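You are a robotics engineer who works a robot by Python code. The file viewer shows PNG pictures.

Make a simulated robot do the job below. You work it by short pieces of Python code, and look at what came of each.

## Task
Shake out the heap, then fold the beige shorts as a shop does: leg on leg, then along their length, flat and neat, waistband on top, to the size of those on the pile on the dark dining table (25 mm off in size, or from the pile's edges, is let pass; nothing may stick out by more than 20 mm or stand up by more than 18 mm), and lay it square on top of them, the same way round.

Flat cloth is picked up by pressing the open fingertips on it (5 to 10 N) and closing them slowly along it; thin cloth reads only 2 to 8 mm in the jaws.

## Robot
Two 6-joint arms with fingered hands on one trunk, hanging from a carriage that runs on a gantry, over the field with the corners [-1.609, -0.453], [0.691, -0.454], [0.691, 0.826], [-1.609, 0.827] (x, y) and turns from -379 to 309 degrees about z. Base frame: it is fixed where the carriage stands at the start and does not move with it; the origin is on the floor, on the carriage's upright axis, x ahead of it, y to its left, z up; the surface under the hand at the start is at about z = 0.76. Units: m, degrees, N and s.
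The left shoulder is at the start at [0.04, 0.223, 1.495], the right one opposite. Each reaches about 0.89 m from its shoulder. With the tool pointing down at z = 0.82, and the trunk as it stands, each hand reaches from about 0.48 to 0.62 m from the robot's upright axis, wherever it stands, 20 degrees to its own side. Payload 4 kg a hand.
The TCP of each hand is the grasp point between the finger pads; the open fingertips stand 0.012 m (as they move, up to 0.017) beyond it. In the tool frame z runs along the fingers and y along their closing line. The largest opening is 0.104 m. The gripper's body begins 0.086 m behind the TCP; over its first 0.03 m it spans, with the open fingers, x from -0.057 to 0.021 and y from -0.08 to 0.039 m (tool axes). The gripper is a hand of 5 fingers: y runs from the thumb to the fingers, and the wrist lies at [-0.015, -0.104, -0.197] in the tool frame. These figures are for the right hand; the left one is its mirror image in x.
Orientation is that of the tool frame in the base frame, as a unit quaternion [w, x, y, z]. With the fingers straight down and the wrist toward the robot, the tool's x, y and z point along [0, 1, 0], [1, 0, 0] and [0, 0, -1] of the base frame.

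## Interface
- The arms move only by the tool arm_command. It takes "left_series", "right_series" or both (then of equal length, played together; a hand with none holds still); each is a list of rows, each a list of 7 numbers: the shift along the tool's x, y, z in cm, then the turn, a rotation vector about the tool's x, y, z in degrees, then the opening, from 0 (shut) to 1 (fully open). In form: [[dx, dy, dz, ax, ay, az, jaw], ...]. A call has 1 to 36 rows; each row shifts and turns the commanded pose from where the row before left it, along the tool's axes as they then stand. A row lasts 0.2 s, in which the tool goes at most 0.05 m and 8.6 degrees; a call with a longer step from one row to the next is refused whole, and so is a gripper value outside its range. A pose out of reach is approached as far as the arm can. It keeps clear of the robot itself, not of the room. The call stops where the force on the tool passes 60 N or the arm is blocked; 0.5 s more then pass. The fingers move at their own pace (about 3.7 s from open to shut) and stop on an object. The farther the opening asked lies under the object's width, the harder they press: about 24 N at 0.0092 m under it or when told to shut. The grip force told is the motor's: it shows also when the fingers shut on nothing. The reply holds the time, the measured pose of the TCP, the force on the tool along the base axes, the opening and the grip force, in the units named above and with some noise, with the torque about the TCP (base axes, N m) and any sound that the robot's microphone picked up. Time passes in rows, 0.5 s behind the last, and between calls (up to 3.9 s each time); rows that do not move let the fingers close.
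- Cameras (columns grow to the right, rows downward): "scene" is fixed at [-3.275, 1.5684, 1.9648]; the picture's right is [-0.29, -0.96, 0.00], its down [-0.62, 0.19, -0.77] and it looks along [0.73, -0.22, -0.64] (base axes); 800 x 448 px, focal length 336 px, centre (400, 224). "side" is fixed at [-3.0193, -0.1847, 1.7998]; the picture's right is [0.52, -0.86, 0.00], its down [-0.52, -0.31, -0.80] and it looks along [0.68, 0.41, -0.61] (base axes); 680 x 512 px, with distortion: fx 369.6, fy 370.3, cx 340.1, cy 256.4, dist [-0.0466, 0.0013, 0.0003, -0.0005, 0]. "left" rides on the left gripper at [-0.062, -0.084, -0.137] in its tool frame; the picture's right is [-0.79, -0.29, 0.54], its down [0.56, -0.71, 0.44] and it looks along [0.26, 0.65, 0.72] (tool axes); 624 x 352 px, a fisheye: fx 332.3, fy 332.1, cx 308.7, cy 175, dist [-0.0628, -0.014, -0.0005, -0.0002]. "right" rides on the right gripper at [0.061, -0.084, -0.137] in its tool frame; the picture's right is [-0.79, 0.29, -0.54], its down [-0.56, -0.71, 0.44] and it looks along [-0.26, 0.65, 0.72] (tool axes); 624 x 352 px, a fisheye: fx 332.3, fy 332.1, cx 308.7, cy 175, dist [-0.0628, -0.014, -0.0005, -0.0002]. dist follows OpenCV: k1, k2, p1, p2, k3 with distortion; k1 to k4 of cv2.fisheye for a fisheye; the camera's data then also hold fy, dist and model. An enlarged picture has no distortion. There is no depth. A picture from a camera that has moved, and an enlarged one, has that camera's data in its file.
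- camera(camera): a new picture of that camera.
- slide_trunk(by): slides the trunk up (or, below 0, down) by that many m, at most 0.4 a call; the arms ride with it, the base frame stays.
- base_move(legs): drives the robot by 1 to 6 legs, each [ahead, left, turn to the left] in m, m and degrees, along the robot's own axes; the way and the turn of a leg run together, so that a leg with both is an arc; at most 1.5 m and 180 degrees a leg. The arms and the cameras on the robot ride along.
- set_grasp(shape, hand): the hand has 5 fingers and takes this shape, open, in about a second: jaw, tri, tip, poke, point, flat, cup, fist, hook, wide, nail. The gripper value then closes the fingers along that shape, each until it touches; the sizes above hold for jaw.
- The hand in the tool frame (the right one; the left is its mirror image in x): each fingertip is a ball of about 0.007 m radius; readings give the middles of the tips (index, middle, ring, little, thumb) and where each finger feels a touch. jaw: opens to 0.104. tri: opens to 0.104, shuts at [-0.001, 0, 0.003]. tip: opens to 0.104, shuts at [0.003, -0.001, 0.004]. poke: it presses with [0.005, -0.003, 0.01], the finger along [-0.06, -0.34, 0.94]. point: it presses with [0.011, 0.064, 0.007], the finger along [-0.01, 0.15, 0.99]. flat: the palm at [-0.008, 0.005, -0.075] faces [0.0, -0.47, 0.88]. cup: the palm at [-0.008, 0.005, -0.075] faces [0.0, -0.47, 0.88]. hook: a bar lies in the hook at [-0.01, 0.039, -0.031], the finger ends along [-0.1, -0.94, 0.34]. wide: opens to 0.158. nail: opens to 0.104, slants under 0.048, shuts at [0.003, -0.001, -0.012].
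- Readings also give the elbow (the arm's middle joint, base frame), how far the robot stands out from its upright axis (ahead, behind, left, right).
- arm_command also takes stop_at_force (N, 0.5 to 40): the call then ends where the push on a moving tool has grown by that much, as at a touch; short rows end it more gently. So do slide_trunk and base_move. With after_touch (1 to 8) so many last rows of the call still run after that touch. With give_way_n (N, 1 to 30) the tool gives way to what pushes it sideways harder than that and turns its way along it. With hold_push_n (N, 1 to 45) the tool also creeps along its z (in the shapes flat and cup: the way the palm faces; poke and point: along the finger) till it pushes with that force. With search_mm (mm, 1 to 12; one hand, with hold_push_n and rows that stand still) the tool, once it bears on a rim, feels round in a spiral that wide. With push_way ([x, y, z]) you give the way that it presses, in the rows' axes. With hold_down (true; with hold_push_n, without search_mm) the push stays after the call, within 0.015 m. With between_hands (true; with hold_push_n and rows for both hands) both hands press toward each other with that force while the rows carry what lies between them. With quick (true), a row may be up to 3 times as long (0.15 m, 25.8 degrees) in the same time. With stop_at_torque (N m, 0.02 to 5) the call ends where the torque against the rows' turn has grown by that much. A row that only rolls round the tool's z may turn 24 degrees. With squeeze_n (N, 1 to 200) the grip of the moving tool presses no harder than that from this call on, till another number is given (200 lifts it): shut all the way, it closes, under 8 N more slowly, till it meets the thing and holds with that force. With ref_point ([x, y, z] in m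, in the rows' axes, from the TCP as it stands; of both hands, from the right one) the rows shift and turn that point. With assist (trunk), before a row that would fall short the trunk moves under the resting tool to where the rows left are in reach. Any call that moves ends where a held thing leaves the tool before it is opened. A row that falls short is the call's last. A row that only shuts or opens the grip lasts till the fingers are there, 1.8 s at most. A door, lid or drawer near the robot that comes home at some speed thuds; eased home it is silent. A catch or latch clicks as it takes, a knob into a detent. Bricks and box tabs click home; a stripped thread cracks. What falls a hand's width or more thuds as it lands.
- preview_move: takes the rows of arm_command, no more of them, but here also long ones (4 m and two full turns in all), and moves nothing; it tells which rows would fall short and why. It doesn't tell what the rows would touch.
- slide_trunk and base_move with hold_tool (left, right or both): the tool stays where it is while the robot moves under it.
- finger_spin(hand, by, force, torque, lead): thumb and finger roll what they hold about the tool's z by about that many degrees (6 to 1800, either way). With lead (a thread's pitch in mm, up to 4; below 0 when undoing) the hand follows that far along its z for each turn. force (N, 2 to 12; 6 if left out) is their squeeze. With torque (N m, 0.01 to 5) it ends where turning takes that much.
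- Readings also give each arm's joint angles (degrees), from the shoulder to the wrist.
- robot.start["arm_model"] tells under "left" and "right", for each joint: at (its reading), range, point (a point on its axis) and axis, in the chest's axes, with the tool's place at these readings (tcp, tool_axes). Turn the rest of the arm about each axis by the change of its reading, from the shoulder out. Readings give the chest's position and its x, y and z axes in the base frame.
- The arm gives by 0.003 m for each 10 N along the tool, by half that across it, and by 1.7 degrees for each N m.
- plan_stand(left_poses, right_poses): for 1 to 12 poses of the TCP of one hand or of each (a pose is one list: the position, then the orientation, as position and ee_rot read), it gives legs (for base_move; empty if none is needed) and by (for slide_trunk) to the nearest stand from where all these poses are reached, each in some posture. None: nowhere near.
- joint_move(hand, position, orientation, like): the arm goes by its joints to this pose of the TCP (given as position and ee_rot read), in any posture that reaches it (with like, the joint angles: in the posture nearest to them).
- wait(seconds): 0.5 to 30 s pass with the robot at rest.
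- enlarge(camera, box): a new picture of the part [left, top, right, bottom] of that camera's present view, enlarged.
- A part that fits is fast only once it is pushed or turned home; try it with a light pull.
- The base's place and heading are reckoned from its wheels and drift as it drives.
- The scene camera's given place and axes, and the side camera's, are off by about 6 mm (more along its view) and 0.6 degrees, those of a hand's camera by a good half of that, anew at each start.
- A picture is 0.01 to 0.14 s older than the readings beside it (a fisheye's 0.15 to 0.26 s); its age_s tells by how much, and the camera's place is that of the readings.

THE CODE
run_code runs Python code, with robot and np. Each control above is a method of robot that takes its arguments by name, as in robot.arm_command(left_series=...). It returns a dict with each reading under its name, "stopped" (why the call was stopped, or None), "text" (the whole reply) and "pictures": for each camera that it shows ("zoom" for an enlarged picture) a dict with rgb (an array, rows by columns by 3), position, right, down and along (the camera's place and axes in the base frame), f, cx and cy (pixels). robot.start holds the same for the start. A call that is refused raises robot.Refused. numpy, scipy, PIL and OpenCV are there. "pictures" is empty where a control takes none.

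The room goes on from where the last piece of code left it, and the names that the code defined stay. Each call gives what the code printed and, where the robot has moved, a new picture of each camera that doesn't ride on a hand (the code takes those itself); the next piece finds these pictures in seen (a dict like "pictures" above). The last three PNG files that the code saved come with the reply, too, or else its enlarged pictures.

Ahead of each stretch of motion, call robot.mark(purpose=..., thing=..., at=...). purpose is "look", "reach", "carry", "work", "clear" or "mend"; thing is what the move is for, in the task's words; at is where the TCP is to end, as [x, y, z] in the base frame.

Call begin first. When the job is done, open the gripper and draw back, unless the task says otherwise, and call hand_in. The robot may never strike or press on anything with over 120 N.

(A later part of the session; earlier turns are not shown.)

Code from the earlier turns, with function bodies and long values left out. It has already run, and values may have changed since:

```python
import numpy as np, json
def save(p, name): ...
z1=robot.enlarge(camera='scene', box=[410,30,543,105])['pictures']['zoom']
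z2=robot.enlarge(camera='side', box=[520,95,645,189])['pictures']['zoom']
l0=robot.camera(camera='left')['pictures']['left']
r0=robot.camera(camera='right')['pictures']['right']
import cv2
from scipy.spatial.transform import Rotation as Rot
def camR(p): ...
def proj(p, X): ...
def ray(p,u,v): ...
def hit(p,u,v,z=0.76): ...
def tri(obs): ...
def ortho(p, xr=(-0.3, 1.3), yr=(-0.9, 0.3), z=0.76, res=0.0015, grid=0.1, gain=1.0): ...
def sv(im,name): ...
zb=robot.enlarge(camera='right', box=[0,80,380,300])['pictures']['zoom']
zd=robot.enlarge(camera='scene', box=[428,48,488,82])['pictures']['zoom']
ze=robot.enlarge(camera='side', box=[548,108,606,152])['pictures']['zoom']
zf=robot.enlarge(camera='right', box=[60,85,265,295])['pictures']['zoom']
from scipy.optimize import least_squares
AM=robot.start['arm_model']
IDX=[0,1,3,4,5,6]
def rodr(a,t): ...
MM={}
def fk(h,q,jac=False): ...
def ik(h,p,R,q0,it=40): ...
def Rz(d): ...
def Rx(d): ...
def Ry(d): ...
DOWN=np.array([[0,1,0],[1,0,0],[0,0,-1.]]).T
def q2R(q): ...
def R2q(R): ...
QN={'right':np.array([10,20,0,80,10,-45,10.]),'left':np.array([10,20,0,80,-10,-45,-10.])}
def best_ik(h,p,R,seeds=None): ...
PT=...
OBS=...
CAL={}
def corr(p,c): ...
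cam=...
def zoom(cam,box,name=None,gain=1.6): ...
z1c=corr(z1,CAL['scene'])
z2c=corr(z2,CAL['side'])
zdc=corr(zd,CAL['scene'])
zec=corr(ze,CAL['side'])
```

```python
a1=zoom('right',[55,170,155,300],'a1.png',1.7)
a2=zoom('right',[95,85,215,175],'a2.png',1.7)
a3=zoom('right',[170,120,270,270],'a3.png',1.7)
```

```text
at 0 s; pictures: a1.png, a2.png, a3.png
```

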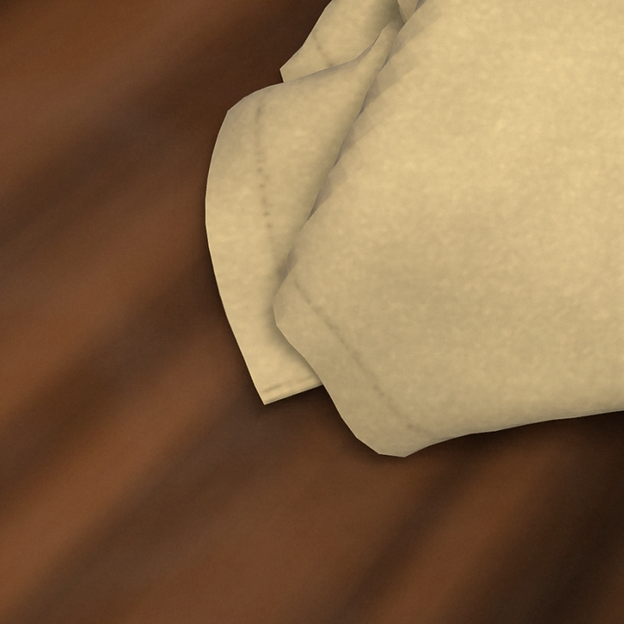

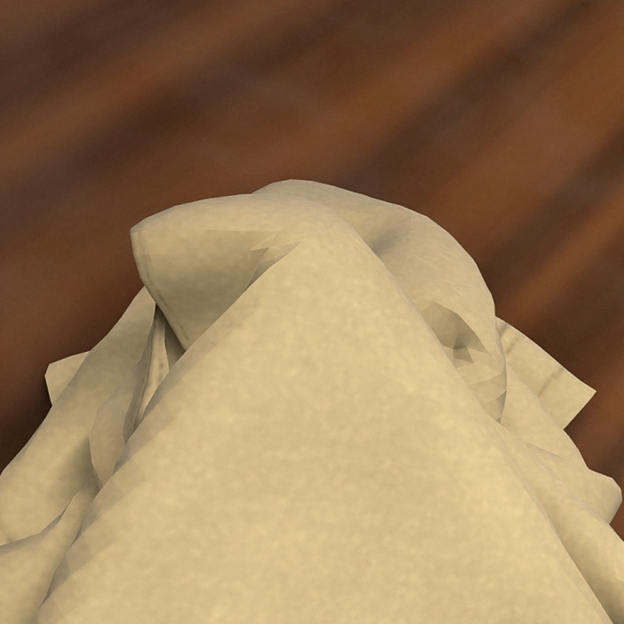

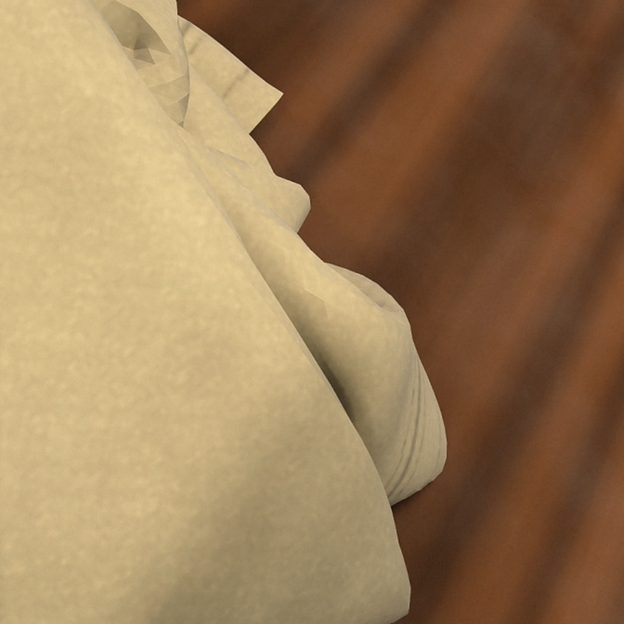

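```python
a4=zoom('right',[178,118,222,162],'a4.png',1.7)
a5=zoom('right',[208,190,262,256],'a5.png',1.9)
sv(ortho(a3,xr=(0.38,0.6),yr=(-0.48,-0.25),z=0.76,res=0.0003,grid=0.02,gain=1.7),'o1.png')
```

```text
at 0 s; pictures: a4.png, a5.png, o1.png
```

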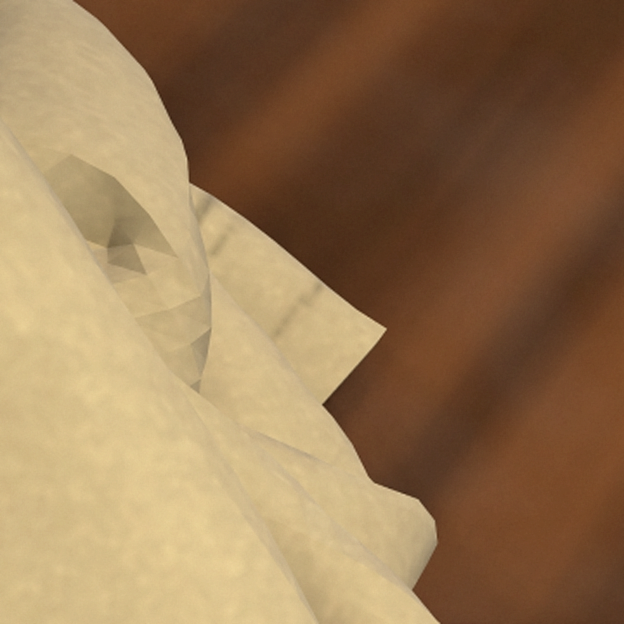

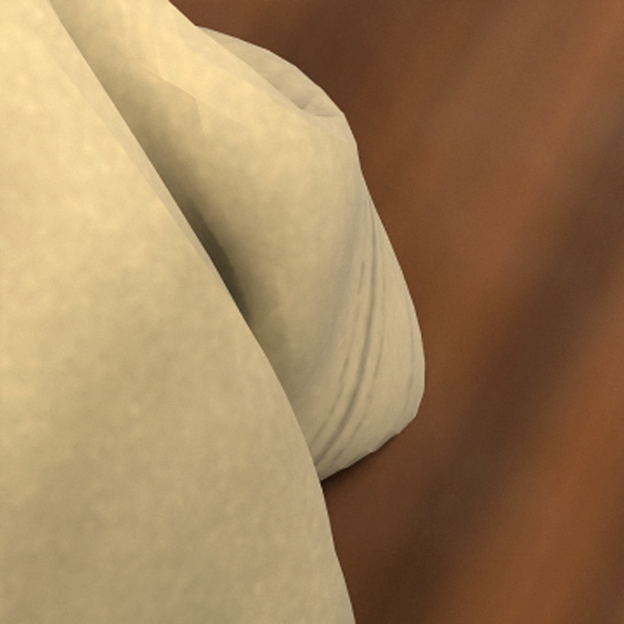

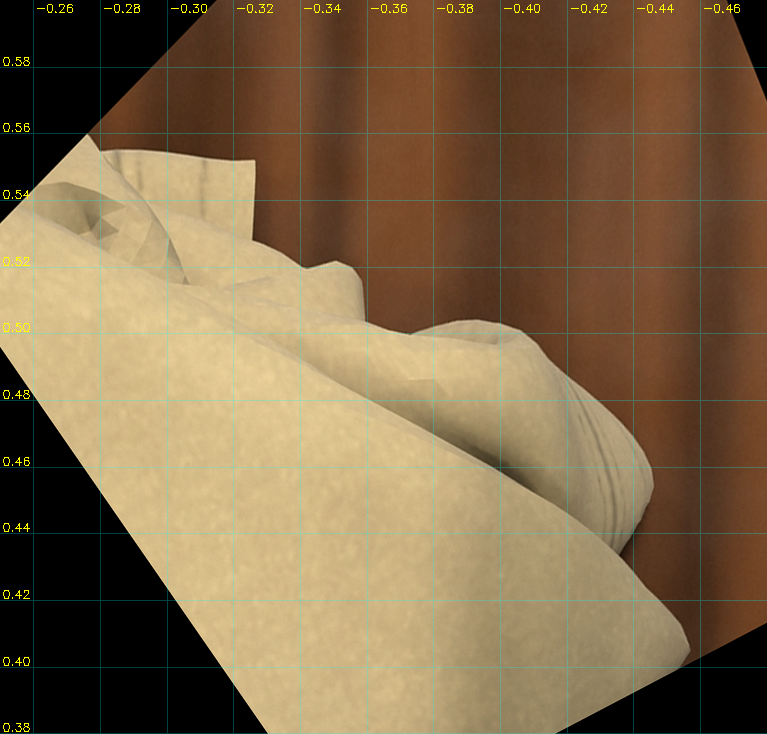

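```python
print('end wall',hit(l0,275,211,0.0),hit(l0,362,153,0.0), hit(zb,200,0,0.0), hit(zb,335,97,0.0))
print('wall corner', tri([(z1c,331,100),(z2c,628,90)]))
o,d=ray(z1c,331,100); print(o+d*(1.35-o[0])/d[0]); o,d=ray(r0,440,80); print(o+d*(1.35-o[0])/d[0]); o,d=ray(z2c,628,90); print(o+d*(1.35-o[0])/d[0])
S=dict(robot.start)
TZ=0.756
def upd(r,show=True):
    global S
    for k,v in r.items():
        if k not in('pictures',): S[k]=v
    if show:
        print('t',r.get('time'),'stopped',r.get('stopped'),'base',S['robot x, y, heading'],'chest',S['chest position'])
        for h in('left','right'):
            print(' ',h,S[h+'_position'],'F',S[h+'_contact_force'],'w',S[h+'_gripper_width'],'g',S[h+'_grasp_force'],'q',S[h+'_joint angles'],'el',S[h+'_elbow'])
    return r
def pose(h): return np.array(S[h+'_position'],float), q2R(S[h+'_ee_rot'])
def chest(): return np.array(S['chest position'],float), np.array(S['chest axes'],float).T
def HR(yaw,pitch=0,roll=0):
    # yaw: where the fingers' side faces; pitch>0: fingers swing forward; roll about the forward axis
    return Rz(yaw)@Rx(roll)@Ry(-pitch)@DOWN
from scipy.interpolate import PchipInterpolator, CubicSpline
from scipy.spatial.transform import RotationSpline, Slerp
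def dense(wps,n=600,smooth=True):
    P=np.array([w[0] for w in wps],float); Rs=Rot.from_matrix([w[1] for w in wps]); J=np.array([w[2] for w in wps],float)
    return P,Rs,J
def plan(hw,step=0.04,ang=7.0,smooth=True,ease=True,nmin=2,n=None):
    # hw: {hand:[(p,R,jaw),...]} same count; first entry is the start
    K=len(next(iter(hw.values()))); seg=np.full(K-1,1e-3); D={}
    for h,w in hw.items():
        P,Rs,J=dense(w); D[h]=(P,Rs,J)
        seg=np.maximum(seg,np.linalg.norm(np.diff(P,axis=0),axis=1)/step)
        seg=np.maximum(seg,np.degrees((Rs[:-1].inv()*Rs[1:]).magnitude())/ang)
    t=np.r_[0,np.cumsum(seg)]; T=t[-1]
    F={}
    for h,(P,Rs,J) in D.items():
        fp=PchipInterpolator(t,P) if (smooth and K>2) else (lambda s,P=P: np.stack([np.interp(s,t,P[:,i]) for i in range(3)],-1))
        F[h]=(fp,Slerp(t,Rs),J)
    s=np.linspace(0,T,800); c=np.zeros(799)
    for h,(fp,fr,J) in F.items():
        c=np.maximum(c,np.linalg.norm(np.diff(fp(s),axis=0),axis=1)/step); r=fr(s)
        c=np.maximum(c,np.degrees((r[:-1].inv()*r[1:]).magnitude())/ang)
    C=np.r_[0,np.cumsum(c+1e-9)]
    N=n or max(nmin,int(np.ceil(C[-1]+(2 if ease else 0))))
    w=np.ones(N)
    if ease and N>=5: w[[0,-1]]=0.35; w[[1,-2]]=0.72
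    u=np.interp(np.r_[0,np.cumsum(w)]/w.sum()*C[-1],C,s); u=np.clip(u,0,T)
    out={}
    for h,(fp,fr,J) in F.items():
        out[h]=list(zip(fp(u),fr(u).as_matrix(),np.interp(u,t,J)))
    return out
def rows(path):
    r=[]
    for (p0,R0,_),(p1,R1,j) in zip(path[:-1],path[1:]):
        r.append([float(x) for x in np.r_[100*R0.T@(p1-p0),np.degrees(Rot.from_matrix(R0.T@R1).as_rotvec()),np.clip(j,0,1)]])
    return r
def check(h,path,ch=None,q0=None,verbose=False):
    c,Rc=ch or chest(); q=np.array(q0 if q0 is not None else S[h+'_joint angles'],float); mm=999; me=0; els=[]; dq=0
    for p,R,_ in path:
        qn,e,mg=ik(h,Rc.T@(p-c),Rc.T@R,q); dq=max(dq,np.abs(qn-q).max()); q=qn; mm=min(mm,mg); me=max(me,e)
        els.append(Rc@fk(h,q,True)[3][2]+c)
        if verbose: print(np.round(p,3),np.round(q),round(e,4))
    els=np.array(els)
    return dict(margin=round(mm,1),err=round(me,4),dq=round(dq,1),q=np.round(q,1),elmin=els.min(0).round(3),elmax=els.max(0).round(3))
JAW={'left':1.0,'right':1.0}
def cur(h): p,R=pose(h); return (p,R,JAW[h])
def go(paths,**kw):
    a={h+'_series':rows(p) for h,p in paths.items()}
    n=len(next(iter(a.values()))); r=None
    parts=int(np.ceil(n/36)); sz=int(np.ceil(n/parts))
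    for i in range(0,n,sz):
        r=robot.arm_command(**{k:v[i:i+sz] for k,v in a.items()},**kw)
        if r['stopped']: break
    for h,p in paths.items(): JAW[h]=float(p[-1][2])
    return upd(r)
def prev(paths):
    print(robot.preview_move(**{h+'_series':rows(p)[:36] for h,p in paths.items()})['text'])
def leg_to(x,y,hd):
    bx,by,bh=S['robot x, y, heading']; th=np.radians(hd-bh); d=(Rz(-bh)@np.array([x-bx,y-by,0]))[:2]
    V=np.eye(2) if abs(th)<1e-4 else np.array([[np.sin(th),-(1-np.cos(th))],[1-np.cos(th),np.sin(th)]])/th
    a=np.linalg.solve(V,d); return [float(a[0]),float(a[1]),float(hd-bh)]
def stand(x,y,hd,z): return (np.array([x,y,z]),Rz(hd))
# candidate stance for the first grasp and lift
for bx,by,cz in [(0.35,0.12,1.495),(0.35,0.15,1.45),(0.33,0.15,1.495),(0.35,0.2,1.40)]:
    ch=stand(bx,by,-90,cz)
    pp=plan({'left':[(np.array([0.535,-0.30,0.92]),HR(-90),0.4),(np.array([0.535,-0.30,0.768]),HR(-90),0.4),(np.array([0.5,-0.40,1.1]),HR(-90,20),0),(np.array([0.48,-0.42,1.45]),HR(-100,50),0)]})
    print(bx,by,cz,check('left',pp['left'],ch,QN['left']))
```

```text
end wall [1.4565 0.5492 0.    ] [1.4454 0.0662 0.    ] [1.413  1.1243 0.    ] [1.4218 0.568  0.    ]
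wall corner (array([ 1.5113, -0.8023,  0.8157]), [0.012941438712131423, 0.01294143871213171])
[ 1.35   -0.7226  0.8419]
[ 1.35   -0.815   0.7816]
[ 1.35   -0.7805  0.8639]
0.35 0.12 1.495 {'margin': np.float64(0.0), 'err': np.float64(0.1348), 'dq': np.float64(34.9), 'q': array([ 31.4, -23. ,   0. , 138.4, -14.5, -81.7, -33.5]), 'elmin': array([ 0.439, -0.111,  1.154]), 'elmax': array([0.52, 0.11, 1.24])}
0.35 0.15 1.45 {'margin': np.float64(0.0), 'err': np.float64(0.1023), 'dq': np.float64(35.9), 'q': array([ 39.9, -23. ,   0. , 130.8, -14.3, -83. , -24.6]), 'elmin': array([ 0.439, -0.116,  1.111]), 'elmax': array([0.514, 0.112, 1.226])}
0.33 0.15 1.495 {'margin': np.float64(0.0), 'err': np.float64(0.0488), 'dq': np.float64(30.7), 'q': array([ 31.3, -23. ,   0. , 132.8,  -7.1, -77.9, -23.1]), 'elmin': array([ 0.419, -0.081,  1.154]), 'elmax': array([0.514, 0.112, 1.24 ])}
0.35 0.2 1.4 {'margin': np.float64(0.0), 'err': np.float64(0.0507), 'dq': np.float64(35.7), 'q': array([ 49.9, -23. ,   0. , 118.3, -11.4, -81.3, -14.6]), 'elmin': array([ 0.439, -0.102,  1.065]), 'elmax': array([0.511, 0.114, 1.219])}
at 0 s; pictures: none, as the robot has not moved
```

```python
def rmap(R,dz,ys=(0,-0.1,-0.2,-0.3),lab=''):
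    print(lab,'dz',dz)
    for y in ys:
        s=''
        for x in np.arange(0.3,0.91,0.05):
            b=best_ik('right',np.array([x,y,dz]),R)
            s+=(' %3d'%b[2] if b else '   .')
        print('%5.2f'%y,s)
print('      '+''.join(' %3d'%(100*x+.5) for x in np.arange(0.3,0.91,0.05)))
for yaw,pitch,roll in [(0,30,0),(30,30,0),(0,60,0),(30,60,0)]:
    for dz in (-0.65,-0.5,-0.3,-0.15):
        rmap(HR(yaw,pitch,roll),dz,lab=str((yaw,pitch,roll)))
# handshake pose: index side up
for yaw in (0,30,60,90):
    for dz in (-0.5,-0.35):
        R=Rz(yaw)@np.array([[0,0,1.],[0,-1,0],[1,0,0]]).T
        rmap(R,dz,ys=(0.2,0.1,0,-0.1,-0.2),lab='handshake %d'%yaw)
```

```text
30  35  40  45  50  55  60  65  70  75  80  85  90
(0, 30, 0) dz -0.65
 0.00    .   .   .   .   1   2   .   .   .   .   .   .   .
-0.10    0   1   2   .  13  12   9   .   .   .   .   .   .
-0.20   13  13  16   .   .   .  16   .   .   .   .   .   .
-0.30   26  26  32  30  29  30  27   .   .   .   .   .   .
(0, 30, 0) dz -0.5
 0.00    .   .   .   .   .   .   .   2   6   .   .   .   .
-0.10    .   .   .   .   .   .   3   7  12  11   .   .   .
-0.20   12   6   7   8  10  12  13  14  16   .   .   .   .
-0.30    .  29  29  28  28  27  27  26  26  26   .   .   .
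(0, 30, 0) dz -0.3
 0.00    .   .   .   .   .   .   .   .   .   .   .   .   .
-0.10    .   .   .   .   .   .   .   .   .   2   6   0   .
-0.20    .   .   .   .   .   3   7  10  12  14  15  16   .
-0.30    .   .   .   5  13  21  29  28  27  26  26  25   .
(0, 30, 0) dz -0.15
 0.00    .   .   .   .   .   .   .   .   .   .   .   0   .
-0.10    .   .   .   .   .   .   .   .   .   0   3   6   .
-0.20    .   .   .   .   .   .   4   8  10  13  14  16   .
-0.30    .   .   .   .   1  11  22  29  28  27  26  25   .
(30, 30, 0) dz -0.65
 0.00    5   5   6   7   8  11   .   .   .   .   .   .   .
-0.10   20  19  18  19  19  20  20   .   .   .   .   .   .
-0.20   36  34  33  32  31  31   .   .   .   .   .   .   .
-0.30   39  43  46  44  42  29   .   .   .   .   .   .   .
(30, 30, 0) dz -0.5
 0.00    .   .   .   .   .   .   1   4   7   .   .   .   .
-0.10    8   8   9  10  11  13  14  15  17   .   .   .   .
-0.20   18  22  27  31  30  29  28  28  28   .   .   .   .
-0.30   23  27  32  38  45  45  42  40  38   .   .   .   .
(30, 30, 0) dz -0.3
 0.00    .   .   .   .   .   .   .   .   .   3   6   .   .
-0.10    .   .   .   .   0   4   7  10  12  14  16   .   .
-0.20    .   .   .   4  12  21  29  28  27  27  26   .   .
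-0.30    .   .   .  11  17  26  36  45  41  38  36   .   .
(30, 30, 0) dz -0.15
 0.00    .   .   .   .   .   .   .   .   .   1   4   .   .
-0.10    .   .   .   .   .   .   4   8  11  13  15  16   .
-0.20    .   .   .   .   2  12  23  29  27  27  26  26   .
-0.30    .   .   .   .   8  17  27  39  41  39  37   .   .
(0, 60, 0) dz -0.65
 0.00    .   .   .   .   .   .   .   .   .   .   .   .   .
-0.10    7   7   .   .   .   .   .   .   .   .   .   .   .
-0.20   16  16  16   .   .   .   .   .   .   .   .   .   .
-0.30   25  22   .   .   .   .   .   .   .   .   .   .   .
(0, 60, 0) dz -0.5
 0.00    .   .   .   .   .   .   .   .   .   .   .   .   .
-0.10    .   .   .   0   1   3   4   6   .   .   .   .   .
-0.20   11  12  12  13  13  14  15  16  16   .   .   .   .
-0.30   26  27  27  27  26  26  26  25   .   .   .   .   .
(0, 60, 0) dz -0.3
 0.00    .   .   .   .   .   .   .   .   3   6   4   .   .
-0.10    .   .   .   .   .   .   .   9   8   1  14   .   .
-0.20   12  15   7  10  12  14  14  13   .   .   .  16   .
-0.30    6  17  25  30  34   .  29  29  27  27  28   8   .
(0, 60, 0) dz -0.15
 0.00    .   .   .   .   .   .   .   .   .   .   1   7   .
-0.10    .   .   .   .   .   .   .   .   .   .   6  15   5
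-0.20    .   .   .   .   .   .   3   7  10  12  14   .   .
-0.30    .   .   .   0   5  13  22  29  28  27  26  26  27
(30, 60, 0) dz -0.65
 0.00    3   2   .   .   .   .   .   .   .   .   .   .   .
-0.10   11  12   .   .   .   .   .   .   .   .   .   .   .
-0.20    9  11   .   .   .   .   .   .   .   .   .   .   .
-0.30    .   .   .   .   .   .   .   .   .   .   .   .   .
(30, 60, 0) dz -0.5
 0.00   12  12  12  13  14  15  16  18   .   .   .   .   .
-0.10   21  26  29  28  27  27  27  26   .   .   .   .   .
-0.20    0   5  11  17  22  28  28  27   .   .   .   .   .
-0.30    .   .   .   5  12  18  22   .   .   .   .   .   .
(30, 60, 0) dz -0.3
 0.00    .   .   .   .   1   4   6   8   9  10  14   .   .
-0.10   14  17  19  20  21  21  21  21  20  21  23   .   .
-0.20    .  20  26  33  39  37  35  36  35  34  33   .   .
-0.30    .   0  23  35  45  51  47  53  48  45   .   .   .
(30, 60, 0) dz -0.15
 0.00    .   .   .   .   .   .   .   .   .   3   7  10   .
-0.10    .   .   .   .   1   7  10  13  15  17  18  20   .
-0.20    .   .   .   .   3  11  21  31  33  32  31  31   .
-0.30    .   .   .   .   .  18  26  37  48  46  43   .   .
handshake 0 dz -0.5
 0.20    .   .   .   .   .   .   .   .   .   .   .   .   .
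 0.10    .   .   .   .   .   .   .   .   .   .   .   .   .
 0.00    .   .   .   .   .   .   .   .   .   .   .   .   .
-0.10    .   .   .   .   .   .   .   .   .   .   .   .   .
-0.20    .   .   0   1   3   5   7   .   .   .   .   .   .
handshake 0 dz -0.35
 0.20    .   .   .   .   .   .   .   .   .   .   .   .   .
 0.10    .   .   .   .   .   .   .   .   .   .   .   .   .
 0.00    .   .   .   .   .   .   .   .   .   .   .   .   .
-0.10    .   .   .   .   .   .   .   .   .   .   .   .   .
-0.20    .   .   .   .   .   .   3   5   7   9   .   .   .
handshake 30 dz -0.5
 0.20    .   .   .   .   .   .   .   .   .   .   .   .   .
 0.10    .   .   .   .   .   .   .   .   .   .   .   .   .
 0.00    .   .   .   .   .   .   .   .   .   .   .   .   .
-0.10    .   .   .   0   2   3   5   7   .   .   .   .   .
-0.20   11  11  12  12  13  14  15  16   .   .   .   .   .
handshake 30 dz -0.35
 0.20    .   .   .   .   .   .   .   .   .   .   .   .   .
 0.10    .   .   .   .   .   .   .   .   .   .   .   .   .
 0.00    .   .   .   .   .   .   .   .   .   .   .   .   .
-0.10    .   .   .   .   .   .   .  12  12  11   9   .   .
-0.20    2   3   7   5   .   .   .   .   .  24  18   .   .
handshake 60 dz -0.5
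 0.20    .   .   .   .   .   .   .   .   .   .   .   .   .
 0.10    0   0   1   3   5   7   .   .   .   .   .   .   .
 0.00   13  13  13  13  14  15  17   .   .   .   .   .   .
-0.10   17  22  28  27  26  26  26   .   .   .   .   .   .
-0.20   28   4  11  18  23  26  27   .   .   .   .   .   .
handshake 60 dz -0.35
 0.20    .   .   .   .   .   .   .   .   .   .   .   .   .
 0.10    .   .   .   .   .   .   .   .   0   .   .   .   .
 0.00    .   .   .   .   .   .   2   5   8  13   .   .   .
-0.10    9  12  16  16  16  16  17  18  20  22   .   .   .
-0.20    .   .   .  23  30  36  35  33  33  33   .   .   .
handshake 90 dz -0.5
 0.20    .   .   .   1   4   .   .   .   .   .   .   .   .
 0.10    6   7   8   9  11  14   .   .   .   .   .   .   .
 0.00   21  21  21  21  21  22   .   .   .   .   .   .   .
-0.10   37  36  34  33  32  31   .   .   .   .   .   .   .
-0.20   27  32  36  40  42   .   .   .   .   .   .   .   .
handshake 90 dz -0.35
 0.20    .   .   .   .   .   .   .   2   .   .   .   .   .
 0.10    .   .   .   .   0   3   6   9   .   .   .   .   .
 0.00   13  13  14  15  16  17  18  19  21   .   .   .   .
-0.10   17  21  27  34  34  33  32  31  19   .   .   .   .
-0.20    6  21  33  42  49  47  44  41   .   .   .   .   .
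at 0 s; pictures: none, as the robot has not moved
```

```python
c,Rc=chest()
pl=np.array([0.41,0.19,0.96])
qh,e,mg=ik('left',pl-c,DOWN,QN['left']); print(qh,e,mg)
q0=np.array(S['left_joint angles'])
for s in np.linspace(0,1,7): print(np.round(fk('left',q0+(qh-q0)*s)[0]+c,3))
robot.mark(purpose='reach',thing='waistband corner of the beige shorts',at=[0.535,-0.30,0.77])
upd(robot.joint_move(hand='left',position=pl.tolist(),orientation=R2q(DOWN),like=qh.tolist()))
lg=leg_to(0.345,0.11,-90); print(lg)
upd(robot.base_move(legs=[lg]))
def cam(h,name=None,gain=1.4):
    p=robot.camera(camera=h)['pictures'][h]
    if h in CAL: p=corr(p,CAL[h])
    if name: sv(np.clip(p['rgb']*gain,0,255).astype(np.uint8),name)
    return p
l1=cam('left','l1.png'); r1=cam('right','r1.png')
```

```text
[-12.0615 -16.528    0.     107.1958 -12.7588 -57.6011  -5.7088] 9.070598512249551e-05 6.4719708098669315
[ 0.623 -0.001  0.954]
[0.666 0.056 0.978]
[0.674 0.072 1.021]
[0.643 0.06  1.04 ]
[0.584 0.06  1.016]
[0.505 0.104 0.975]
[0.41 0.19 0.96]
Traceback (most recent call last):
  File "code14", line 8, in <module>
    upd(robot.joint_move(hand='left',position=pl.tolist(),orientation=R2q(DOWN),like=qh.tolist()))
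        ~~~~~~~~~~~~~~~~^^^^^^^^^^^^^^^^^^^^^^^^^^^^^^^^^^^^^^^^^^^^^^^^^^^^^^^^^^^^^^^^^^^^^^^^^
Refused: it found no way there; nothing moved
at 0 s; pictures: scene, side
```

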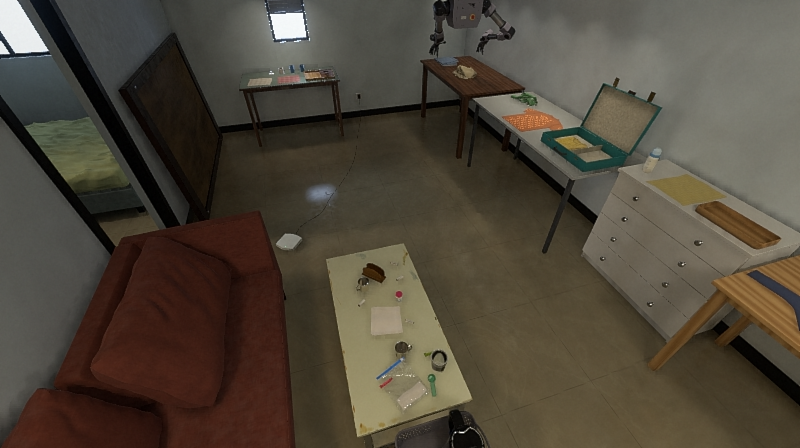

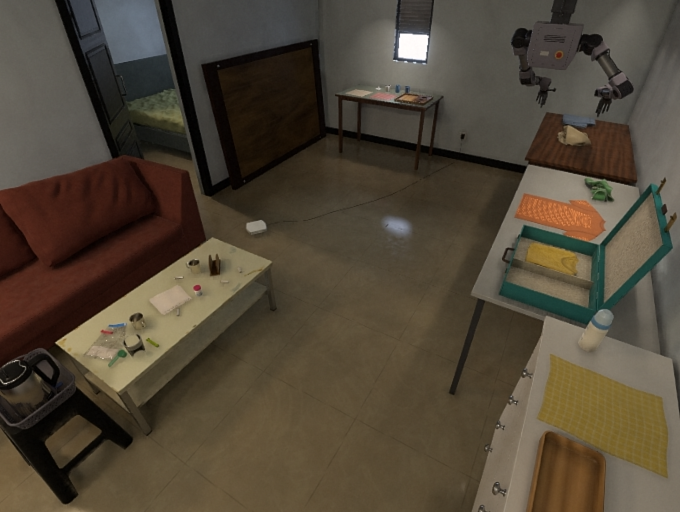

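```python
def prev1(h,targets):
    pth=[cur(h)]+[(np.array(p,float),R,JAW[h]) for p,R in targets]
    return robot.preview_move(**{h+'_series':rows(pth)})
for p,R in [([0.41,-0.19,0.96],HR(0)),([0.41,-0.24,0.96],HR(0)),([0.41,-0.28,0.96],HR(0)),([0.41,-0.19,0.96],HR(30)),([0.41,-0.19,0.80],HR(0)),([0.55,-0.19,0.96],HR(0)),([0.25,-0.19,0.80],HR(30,20))]:
    r=prev1('right',[(p,R)]); print(p,np.round(ik('right',np.array(p)-c,R,QN['right'])[0]),r['text'])
print(r.keys())
print(prev1('left',[([0.41,0.19,0.96],HR(0))])['text'])
```

```text
[0.41, -0.19, 0.96] [-12. -17.   0. 107. -13. -58.  -6.] right hand would fall short: row 1 (row 1: the arm would meet the robot's body; short by 0.031 m and 0.0 degrees; the last pose is in reach with the trunk moved by -0.25 m; with assist the robot looks for a place from which the rows are in reach)
right fingertips at the last pose, as now bent (base frame): [[0.468, -0.179, 0.957], [0.469, -0.2, 0.956], [0.469, -0.221, 0.96], [0.465, -0.245, 0.978], [0.351, -0.19, 0.958]]
[0.41, -0.24, 0.96] [-12.  -6.   0. 109.  -5. -59.  -2.] every row is in reach
right fingertips at the last pose, as now bent (base frame): [[0.468, -0.229, 0.957], [0.469, -0.25, 0.956], [0.469, -0.271, 0.96], [0.465, -0.295, 0.978], [0.351, -0.24, 0.958]]
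[0.41, -0.28, 0.96] [-13.   2.   0. 109.   1. -59.   1.] every row is in reach
right fingertips at the last pose, as now bent (base frame): [[0.468, -0.269, 0.957], [0.469, -0.29, 0.956], [0.469, -0.311, 0.96], [0.465, -0.335, 0.978], [0.351, -0.28, 0.958]]
[0.41, -0.19, 0.96] [ -9.  -6.   0. 110.  14. -69. -34.] every row is in reach
right fingertips at the last pose, as now bent (base frame): [[0.455, -0.152, 0.957], [0.466, -0.169, 0.956], [0.477, -0.187, 0.96], [0.485, -0.21, 0.978], [0.359, -0.219, 0.958]]
[0.41, -0.19, 0.8] [ -6. -10.   0.  70. -16. -27.   7.] every row is in reach
right fingertips at the last pose, as now bent (base frame): [[0.468, -0.179, 0.797], [0.469, -0.2, 0.796], [0.469, -0.221, 0.8], [0.465, -0.245, 0.818], [0.351, -0.19, 0.798]]
[0.55, -0.19, 0.96] [ 11. -11.   0.  82. -12. -56.   2.] every row is in reach
right fingertips at the last pose, as now bent (base frame): [[0.608, -0.179, 0.957], [0.609, -0.2, 0.956], [0.609, -0.221, 0.96], [0.605, -0.245, 0.978], [0.491, -0.19, 0.958]]
[0.25, -0.19, 0.8] [-30.   7.   0.  90.  84. -26. -93.] every row is in reach
right fingertips at the last pose, as now bent (base frame): [[0.293, -0.152, 0.817], [0.304, -0.17, 0.816], [0.314, -0.189, 0.82], [0.317, -0.215, 0.836], [0.203, -0.217, 0.778]]
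dict_keys(['stopped', 'text', 'every row is in reach', 'right fingertips at the last pose, as now bent (base frame)', 'pictures'])
left hand would fall short: row 1 (row 1: the arm would meet the robot's body; short by 0.285 m and 0.0 degrees; the last pose is in reach with the trunk moved by -0.25 m; with assist the robot looks for a place from which the rows are in reach)
left fingertips at the last pose, as now bent (base frame): [[0.468, 0.179, 0.957], [0.469, 0.2, 0.956], [0.469, 0.221, 0.96], [0.465, 0.245, 0.978], [0.351, 0.19, 0.958]]
at 0 s; pictures: scene, side
```

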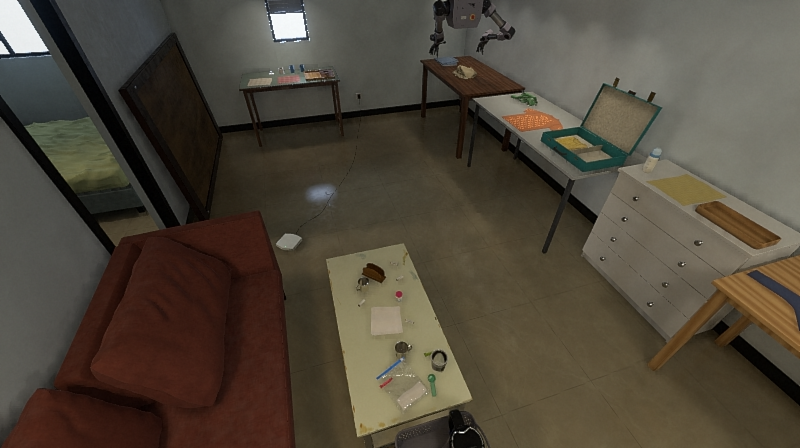

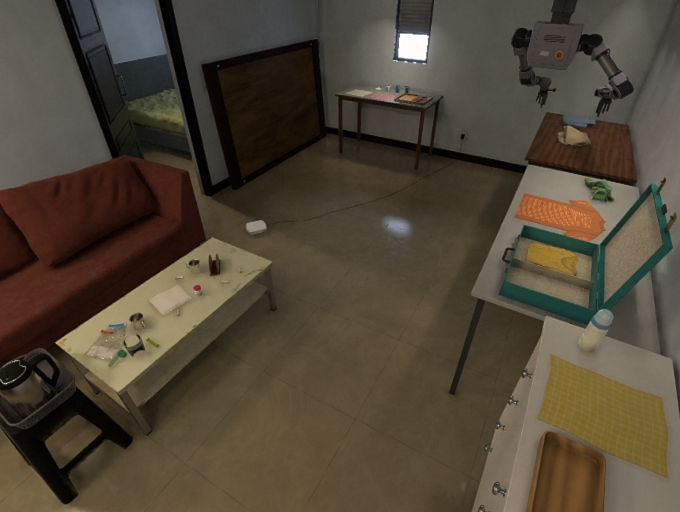

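```python
pl=np.array([0.41,0.245,0.96])
qh,e,mg=ik('left',pl-c,DOWN,QN['left']); print(qh,e,mg)
robot.mark(purpose='reach',thing='waistband corner of the beige shorts',at=[0.535,-0.30,0.77])
upd(robot.joint_move(hand='left',position=pl.tolist(),orientation=R2q(DOWN),like=qh.tolist()))
lg=leg_to(0.29,0.11,-90); print(lg)
upd(robot.base_move(legs=[lg]))
def cam(h,name=None,gain=1.4):
    p=robot.camera(camera=h)['pictures'][h]
    if h in CAL: p=corr(p,CAL[h])
    if name: sv(np.clip(p['rgb']*gain,0,255).astype(np.uint8),name)
    return p
l1=cam('left','l1.png'); r1=cam('right','r1.png')
```

```text
[-12.2326  -5.3436   0.     108.7765  -4.0412 -59.4891  -1.9947] 9.28569266061471e-06 17.65640858518772
t 4.0 stopped None base [0.0034, -0.0022, 0.0] chest [-0.0, 0.0001, 1.4951]
  left [0.4097, 0.2457, 0.9601] F [0.2, 0.0, 0.2] w 0.1038 g 0.1 q [-12.3, -5.2, 0.0, 108.8, -3.9, -59.4, -1.9] el [-0.004, 0.192, 1.154]
  right [0.3409, -0.4118, 1.0185] F [0.0, 0.1, -0.1] w 0.1037 g 0.0 q [-34.8, 45.5, 0.0, 121.0, 18.3, -45.4, 30.9] el [-0.073, -0.469, 1.28]
[0.13697343969651496, 0.3132167875629024, -90.0]
t 8.3 stopped None base [0.2828, 0.1022, -92.6] chest [0.2824, 0.1017, 1.4951]
  left [0.5094, -0.3186, 0.96] F [0.1, 0.1, 0.2] w 0.1038 g 0.1 q [-12.3, -5.3, 0.0, 108.8, -3.9, -59.3, -2.1] el [0.474, 0.097, 1.154]
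  right [-0.144, -0.221, 1.0185] F [-0.2, 0.0, 0.0] w 0.1037 g 0.0 q [-34.8, 45.5, 0.0, 121.0, 18.3, -45.4, 31.0] el [-0.183, 0.195, 1.28]
at 8 s; pictures: scene, side, l1.png, r1.png
```

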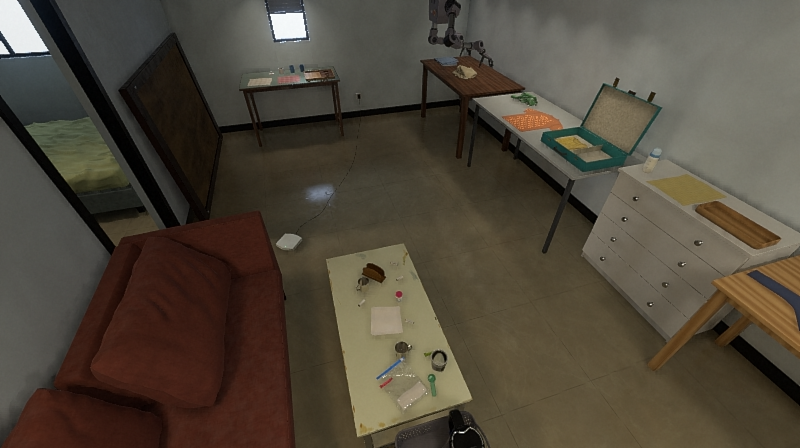

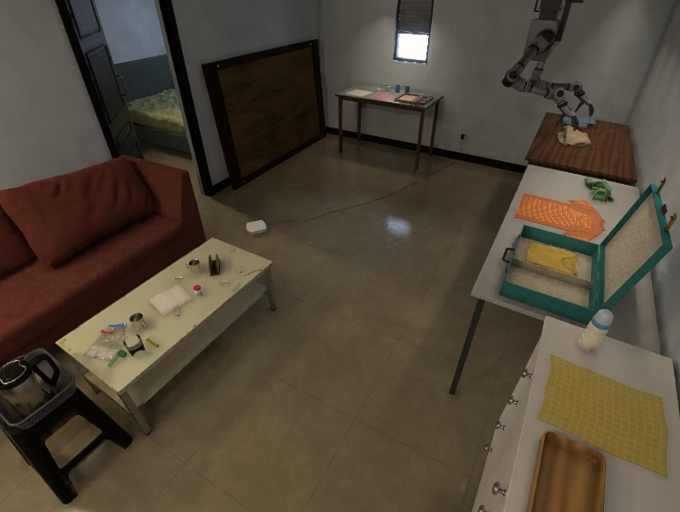

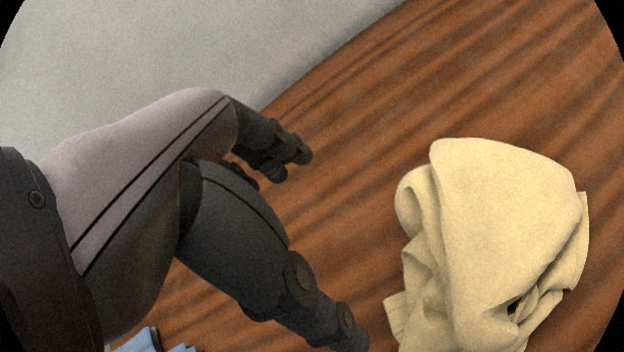

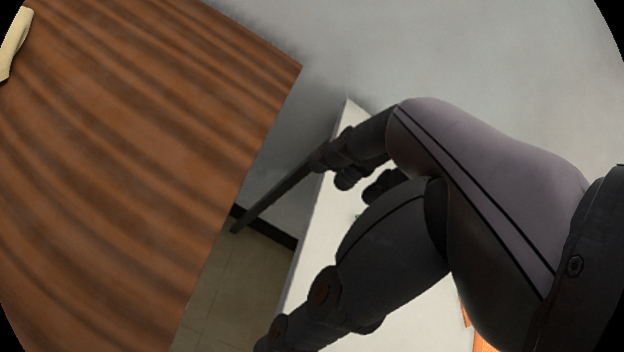

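```python
b1=zoom('left',[350,230,480,352],'b1.png',1.3)
print(hit(r1,303,67,TZ), hit(l1,153,327,0.783), hit(l1,383,301,0.76))
sv(np.hstack([ortho(b1,xr=(0.42,0.6),yr=(-0.4,-0.2),z=0.76,res=0.0003,grid=0.02,gain=1.3),ortho(a3,xr=(0.42,0.6),yr=(-0.4,-0.2),z=0.76,res=0.0003,grid=0.02,gain=1.7)]),'o1.png')
sv(np.hstack([ortho(l1,res=0.002,gain=1.3),ortho(r1,res=0.002,gain=1.3)]),'o2.png')
```

```text
[-0.1417 -0.7465  0.756 ] [ 0.9331 -0.4532  0.783 ] [ 0.5437 -0.3292  0.76  ]
at 8 s; pictures: b1.png, o1.png, o2.png
```

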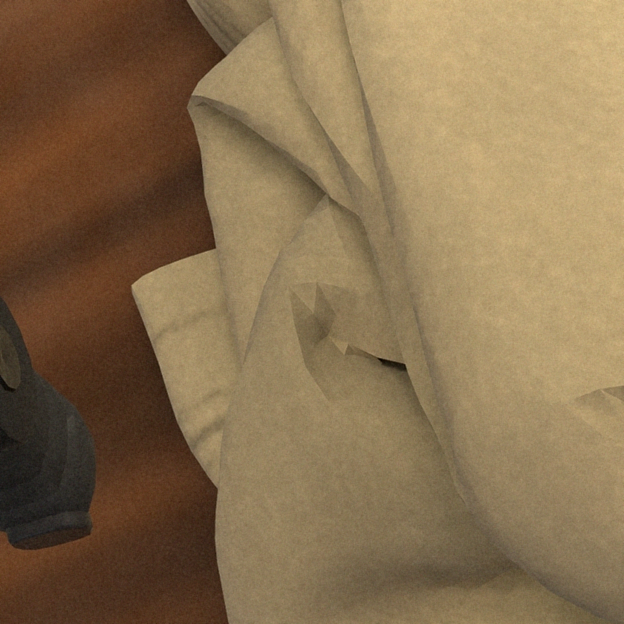

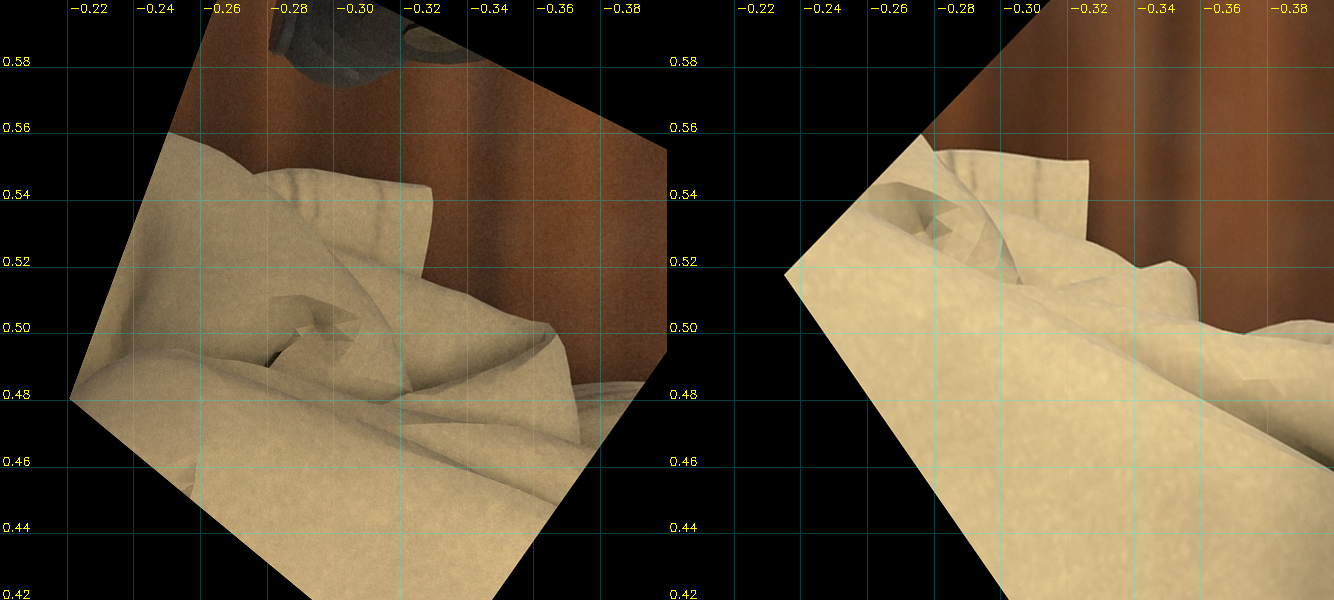

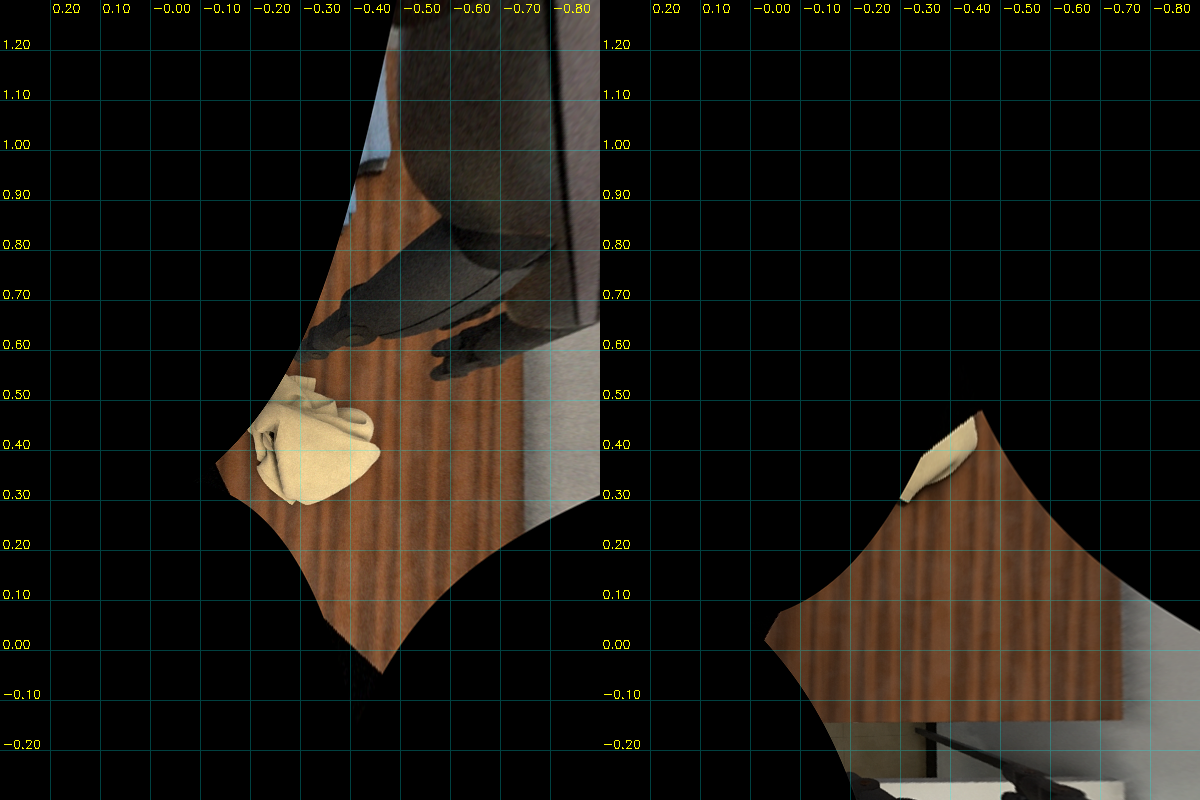

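```python
print('corner',tri([(b1,132,287),(a4,387,329)]))
print('line15',tri([(b1,157,337),(a4,321,284)]))
print('line41',tri([(b1,195,449),(a4,214,194)]))
print('dent',tri([(b1,333,332),(a4,122,248)]))
print('tip2',tri([(b1,192,98),(a4,430,515)]))
```

```text
corner (array([ 0.5412, -0.3262,  0.7727]), [0.0016049216970856065, 0.0016049216970856841])
line15 (array([ 0.5409, -0.3117,  0.7735]), [0.001370895197654785, 0.0013708951976548283])
line41 (array([ 0.5463, -0.2856,  0.7708]), [0.0016848228383107818, 0.0016848228383109138])
dent (array([ 0.4948, -0.2866,  0.8116]), [0.002598224534423749, 0.0025982245344238816])
tip2 (array([ 0.496 , -0.3531,  0.7949]), [0.001320869116279419, 0.0013208691162792344])
at 8 s; pictures: none, as the robot has not moved
```

```python
G=np.array([0.531,-0.316,0.81])
pp=plan({'left':[cur('left'),(G+[0.004,-0.003,0.07],HR(-91),0.33),(G,HR(-90),0.33)]},n=13)
print(check('left',pp['left']))
go(pp)
print(S['left_fingertips'])
l2=cam('left','l2.png')
def tips(h):
    p,R=pose(h); return p+np.array(S[h+'_fingertips'])@R.T
print(tips('left'))
b2=zoom('left',[250,150,450,352],None)
im=np.clip(b2['rgb']*1.4,0,255).astype(np.uint8).copy()
for t in tips('left'):
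    u=proj(b2,t); cv2.circle(im,(int(u[0]),int(u[1])),4,(255,0,0),-1)
    u=proj(b2,[t[0],t[1],0.772]); cv2.circle(im,(int(u[0]),int(u[1])),4,(0,255,0),-1)
sv(im,'b2.png')
```

```text
{'margin': np.float64(17.8), 'err': np.float64(0.0001), 'dq': np.float64(3.6), 'q': array([ -7.4,  -1.1,   0. ,  74.9,  -4.4, -30.6,   5. ]), 'elmin': array([0.474, 0.067, 1.15 ]), 'elmax': array([0.503, 0.097, 1.154])}
t 11.3 stopped None base [0.2829, 0.1022, -92.6] chest [0.2827, 0.1017, 1.4951]
  left [0.5317, -0.3158, 0.8105] F [0.0, -0.1, 0.3] w 0.0337 g 0.0 q [-7.3, -1.1, 0.0, 75.0, -4.6, -31.0, 5.3] el [0.498, 0.066, 1.15]
  right [-0.1435, -0.221, 1.0184] F [-0.1, 0.0, 0.0] w 0.1037 g 0.1 q [-34.8, 45.5, 0.0, 121.0, 18.3, -45.4, 30.9] el [-0.182, 0.195, 1.28]
[[-0.0081, 0.0243, 0.0037], [0.0092, 0.0243, 0.004], [0.0278, 0.0246, 0.0004], [0.0486, 0.0261, -0.012], [0.0001, -0.0252, 0.003]]
[[ 0.5237 -0.3401  0.8067]
 [ 0.541  -0.34    0.8064]
 [ 0.5596 -0.3403  0.81  ]
 [ 0.5804 -0.3418  0.8224]
 [ 0.5317 -0.2906  0.8076]]
at 11 s; pictures: scene, side, l2.png, b2.png
```

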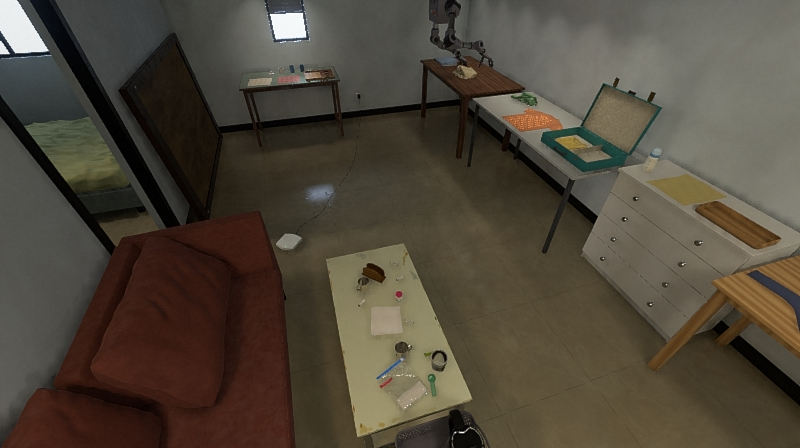

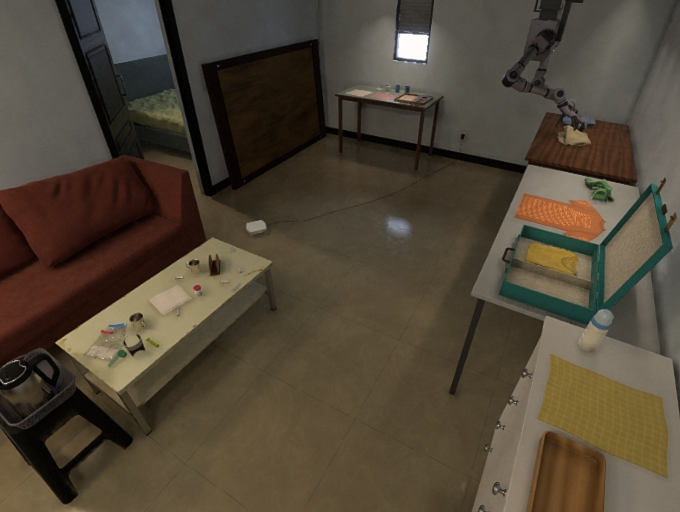

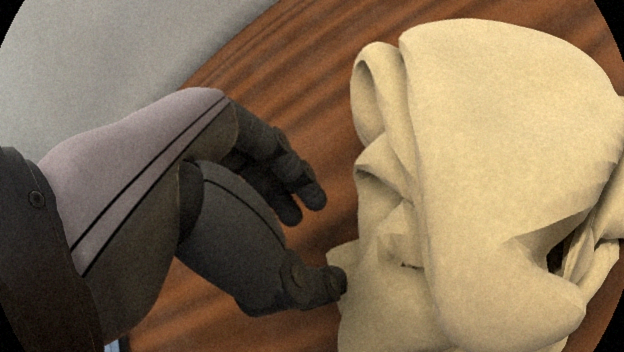

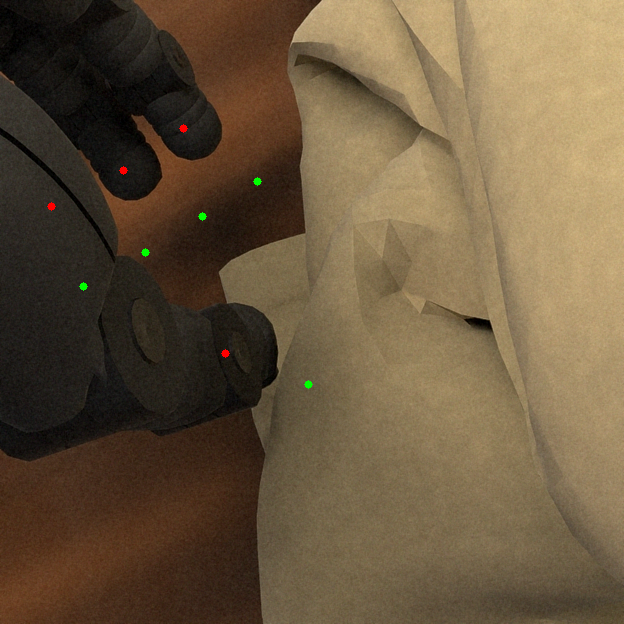

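```python
G=np.array([0.534,-0.319,0.762])
pp=plan({'left':[cur('left'),(G+[0.003,-0.003,0.028],HR(-90),0.33),(G+[0,0,0.01],HR(-90),0.33),(G,HR(-90),0.33)]},step=0.005,ease=False)
r=go(pp,stop_at_force=5)
print(r['text'])
l3=cam('left','l3.png')
```

```text
t 13.9 stopped stopped in row 11 (left hand): the force on the tool changed by as much as was asked; the commanded pose now lies on the row's line, as far along as the tool got base [0.2829, 0.1022, -92.6] chest [0.2827, 0.1015, 1.4951]
  left [0.5335, -0.3205, 0.7743] F [0.6, 0.2, 2.5] w 0.0341 g 0.0 q [-3.1, -0.6, 0.0, 62.8, -4.3, -22.6, 5.4] el [0.5, 0.041, 1.15]
  right [-0.1435, -0.2212, 1.0185] F [-0.1, 0.1, 0.0] w 0.1037 g 0.1 q [-34.8, 45.5, 0.0, 121.0, 18.3, -45.4, 30.9] el [-0.182, 0.195, 1.28]
time: 13.9
left_position: [0.5335, -0.3205, 0.7743]
left_ee_rot: [0.002, 1.0, -0.003, -0.001]
left_contact_force: [0.6, 0.2, 2.5]
left_moment: [0.05, 0.0, -0.03]
left_gripper_width: 0.0341
left_grasp_force: 0.0
left_shape: jaw
left_fingertips: [[-0.0081, 0.0243, 0.0037], [0.0092, 0.0243, 0.004], [0.0278, 0.0246, 0.0004], [0.0486, 0.0261, -0.012], [0.0001, -0.0252, 0.003]]
left_joint angles: [-3.1, -0.6, 0.0, 62.8, -4.3, -22.6, 5.4]
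left_elbow: [0.5, 0.041, 1.15]
right_position: [-0.1435, -0.2212, 1.0185]
right_ee_rot: [0.0, 1.0, -0.021, 0.0]
right_contact_force: [-0.1, 0.1, 0.0]
right_moment: [0.0, 0.0, 0.02]
right_gripper_width: 0.1037
right_grasp_force: 0.1
right_shape: jaw
right_fingertips: [[0.0104, 0.058, 0.0032], [-0.0098, 0.0593, 0.0046], [-0.0314, 0.0592, 0.0], [-0.0548, 0.055, -0.0177], [0.0002, -0.0589, 0.0018]]
right_joint angles: [-34.8, 45.5, 0.0, 121.0, 18.3, -45.4, 30.9]
right_elbow: [-0.182, 0.195, 1.28]
left joints allow a turn about the tool's z of: [0.0, 0.0]
trunk travel left (down, up): [-0.668, 0.132]
robot x, y, heading: [0.2829, 0.1022, -92.6]
stands out: [0.47, 0.14, 0.33, 0.55]
chest position: [0.2827, 0.1015, 1.4951]
chest axes: [[-0.0432, -0.9991, 0.0001], [0.9991, -0.0432, 0.0001], [-0.0001, 0.0001, 1.0]]
stopped in row 11 (left hand): the force on the tool changed by as much as was asked; the commanded pose now lies on the row's line, as far along as the tool got
at 14 s; pictures: scene, side, l3.png
```

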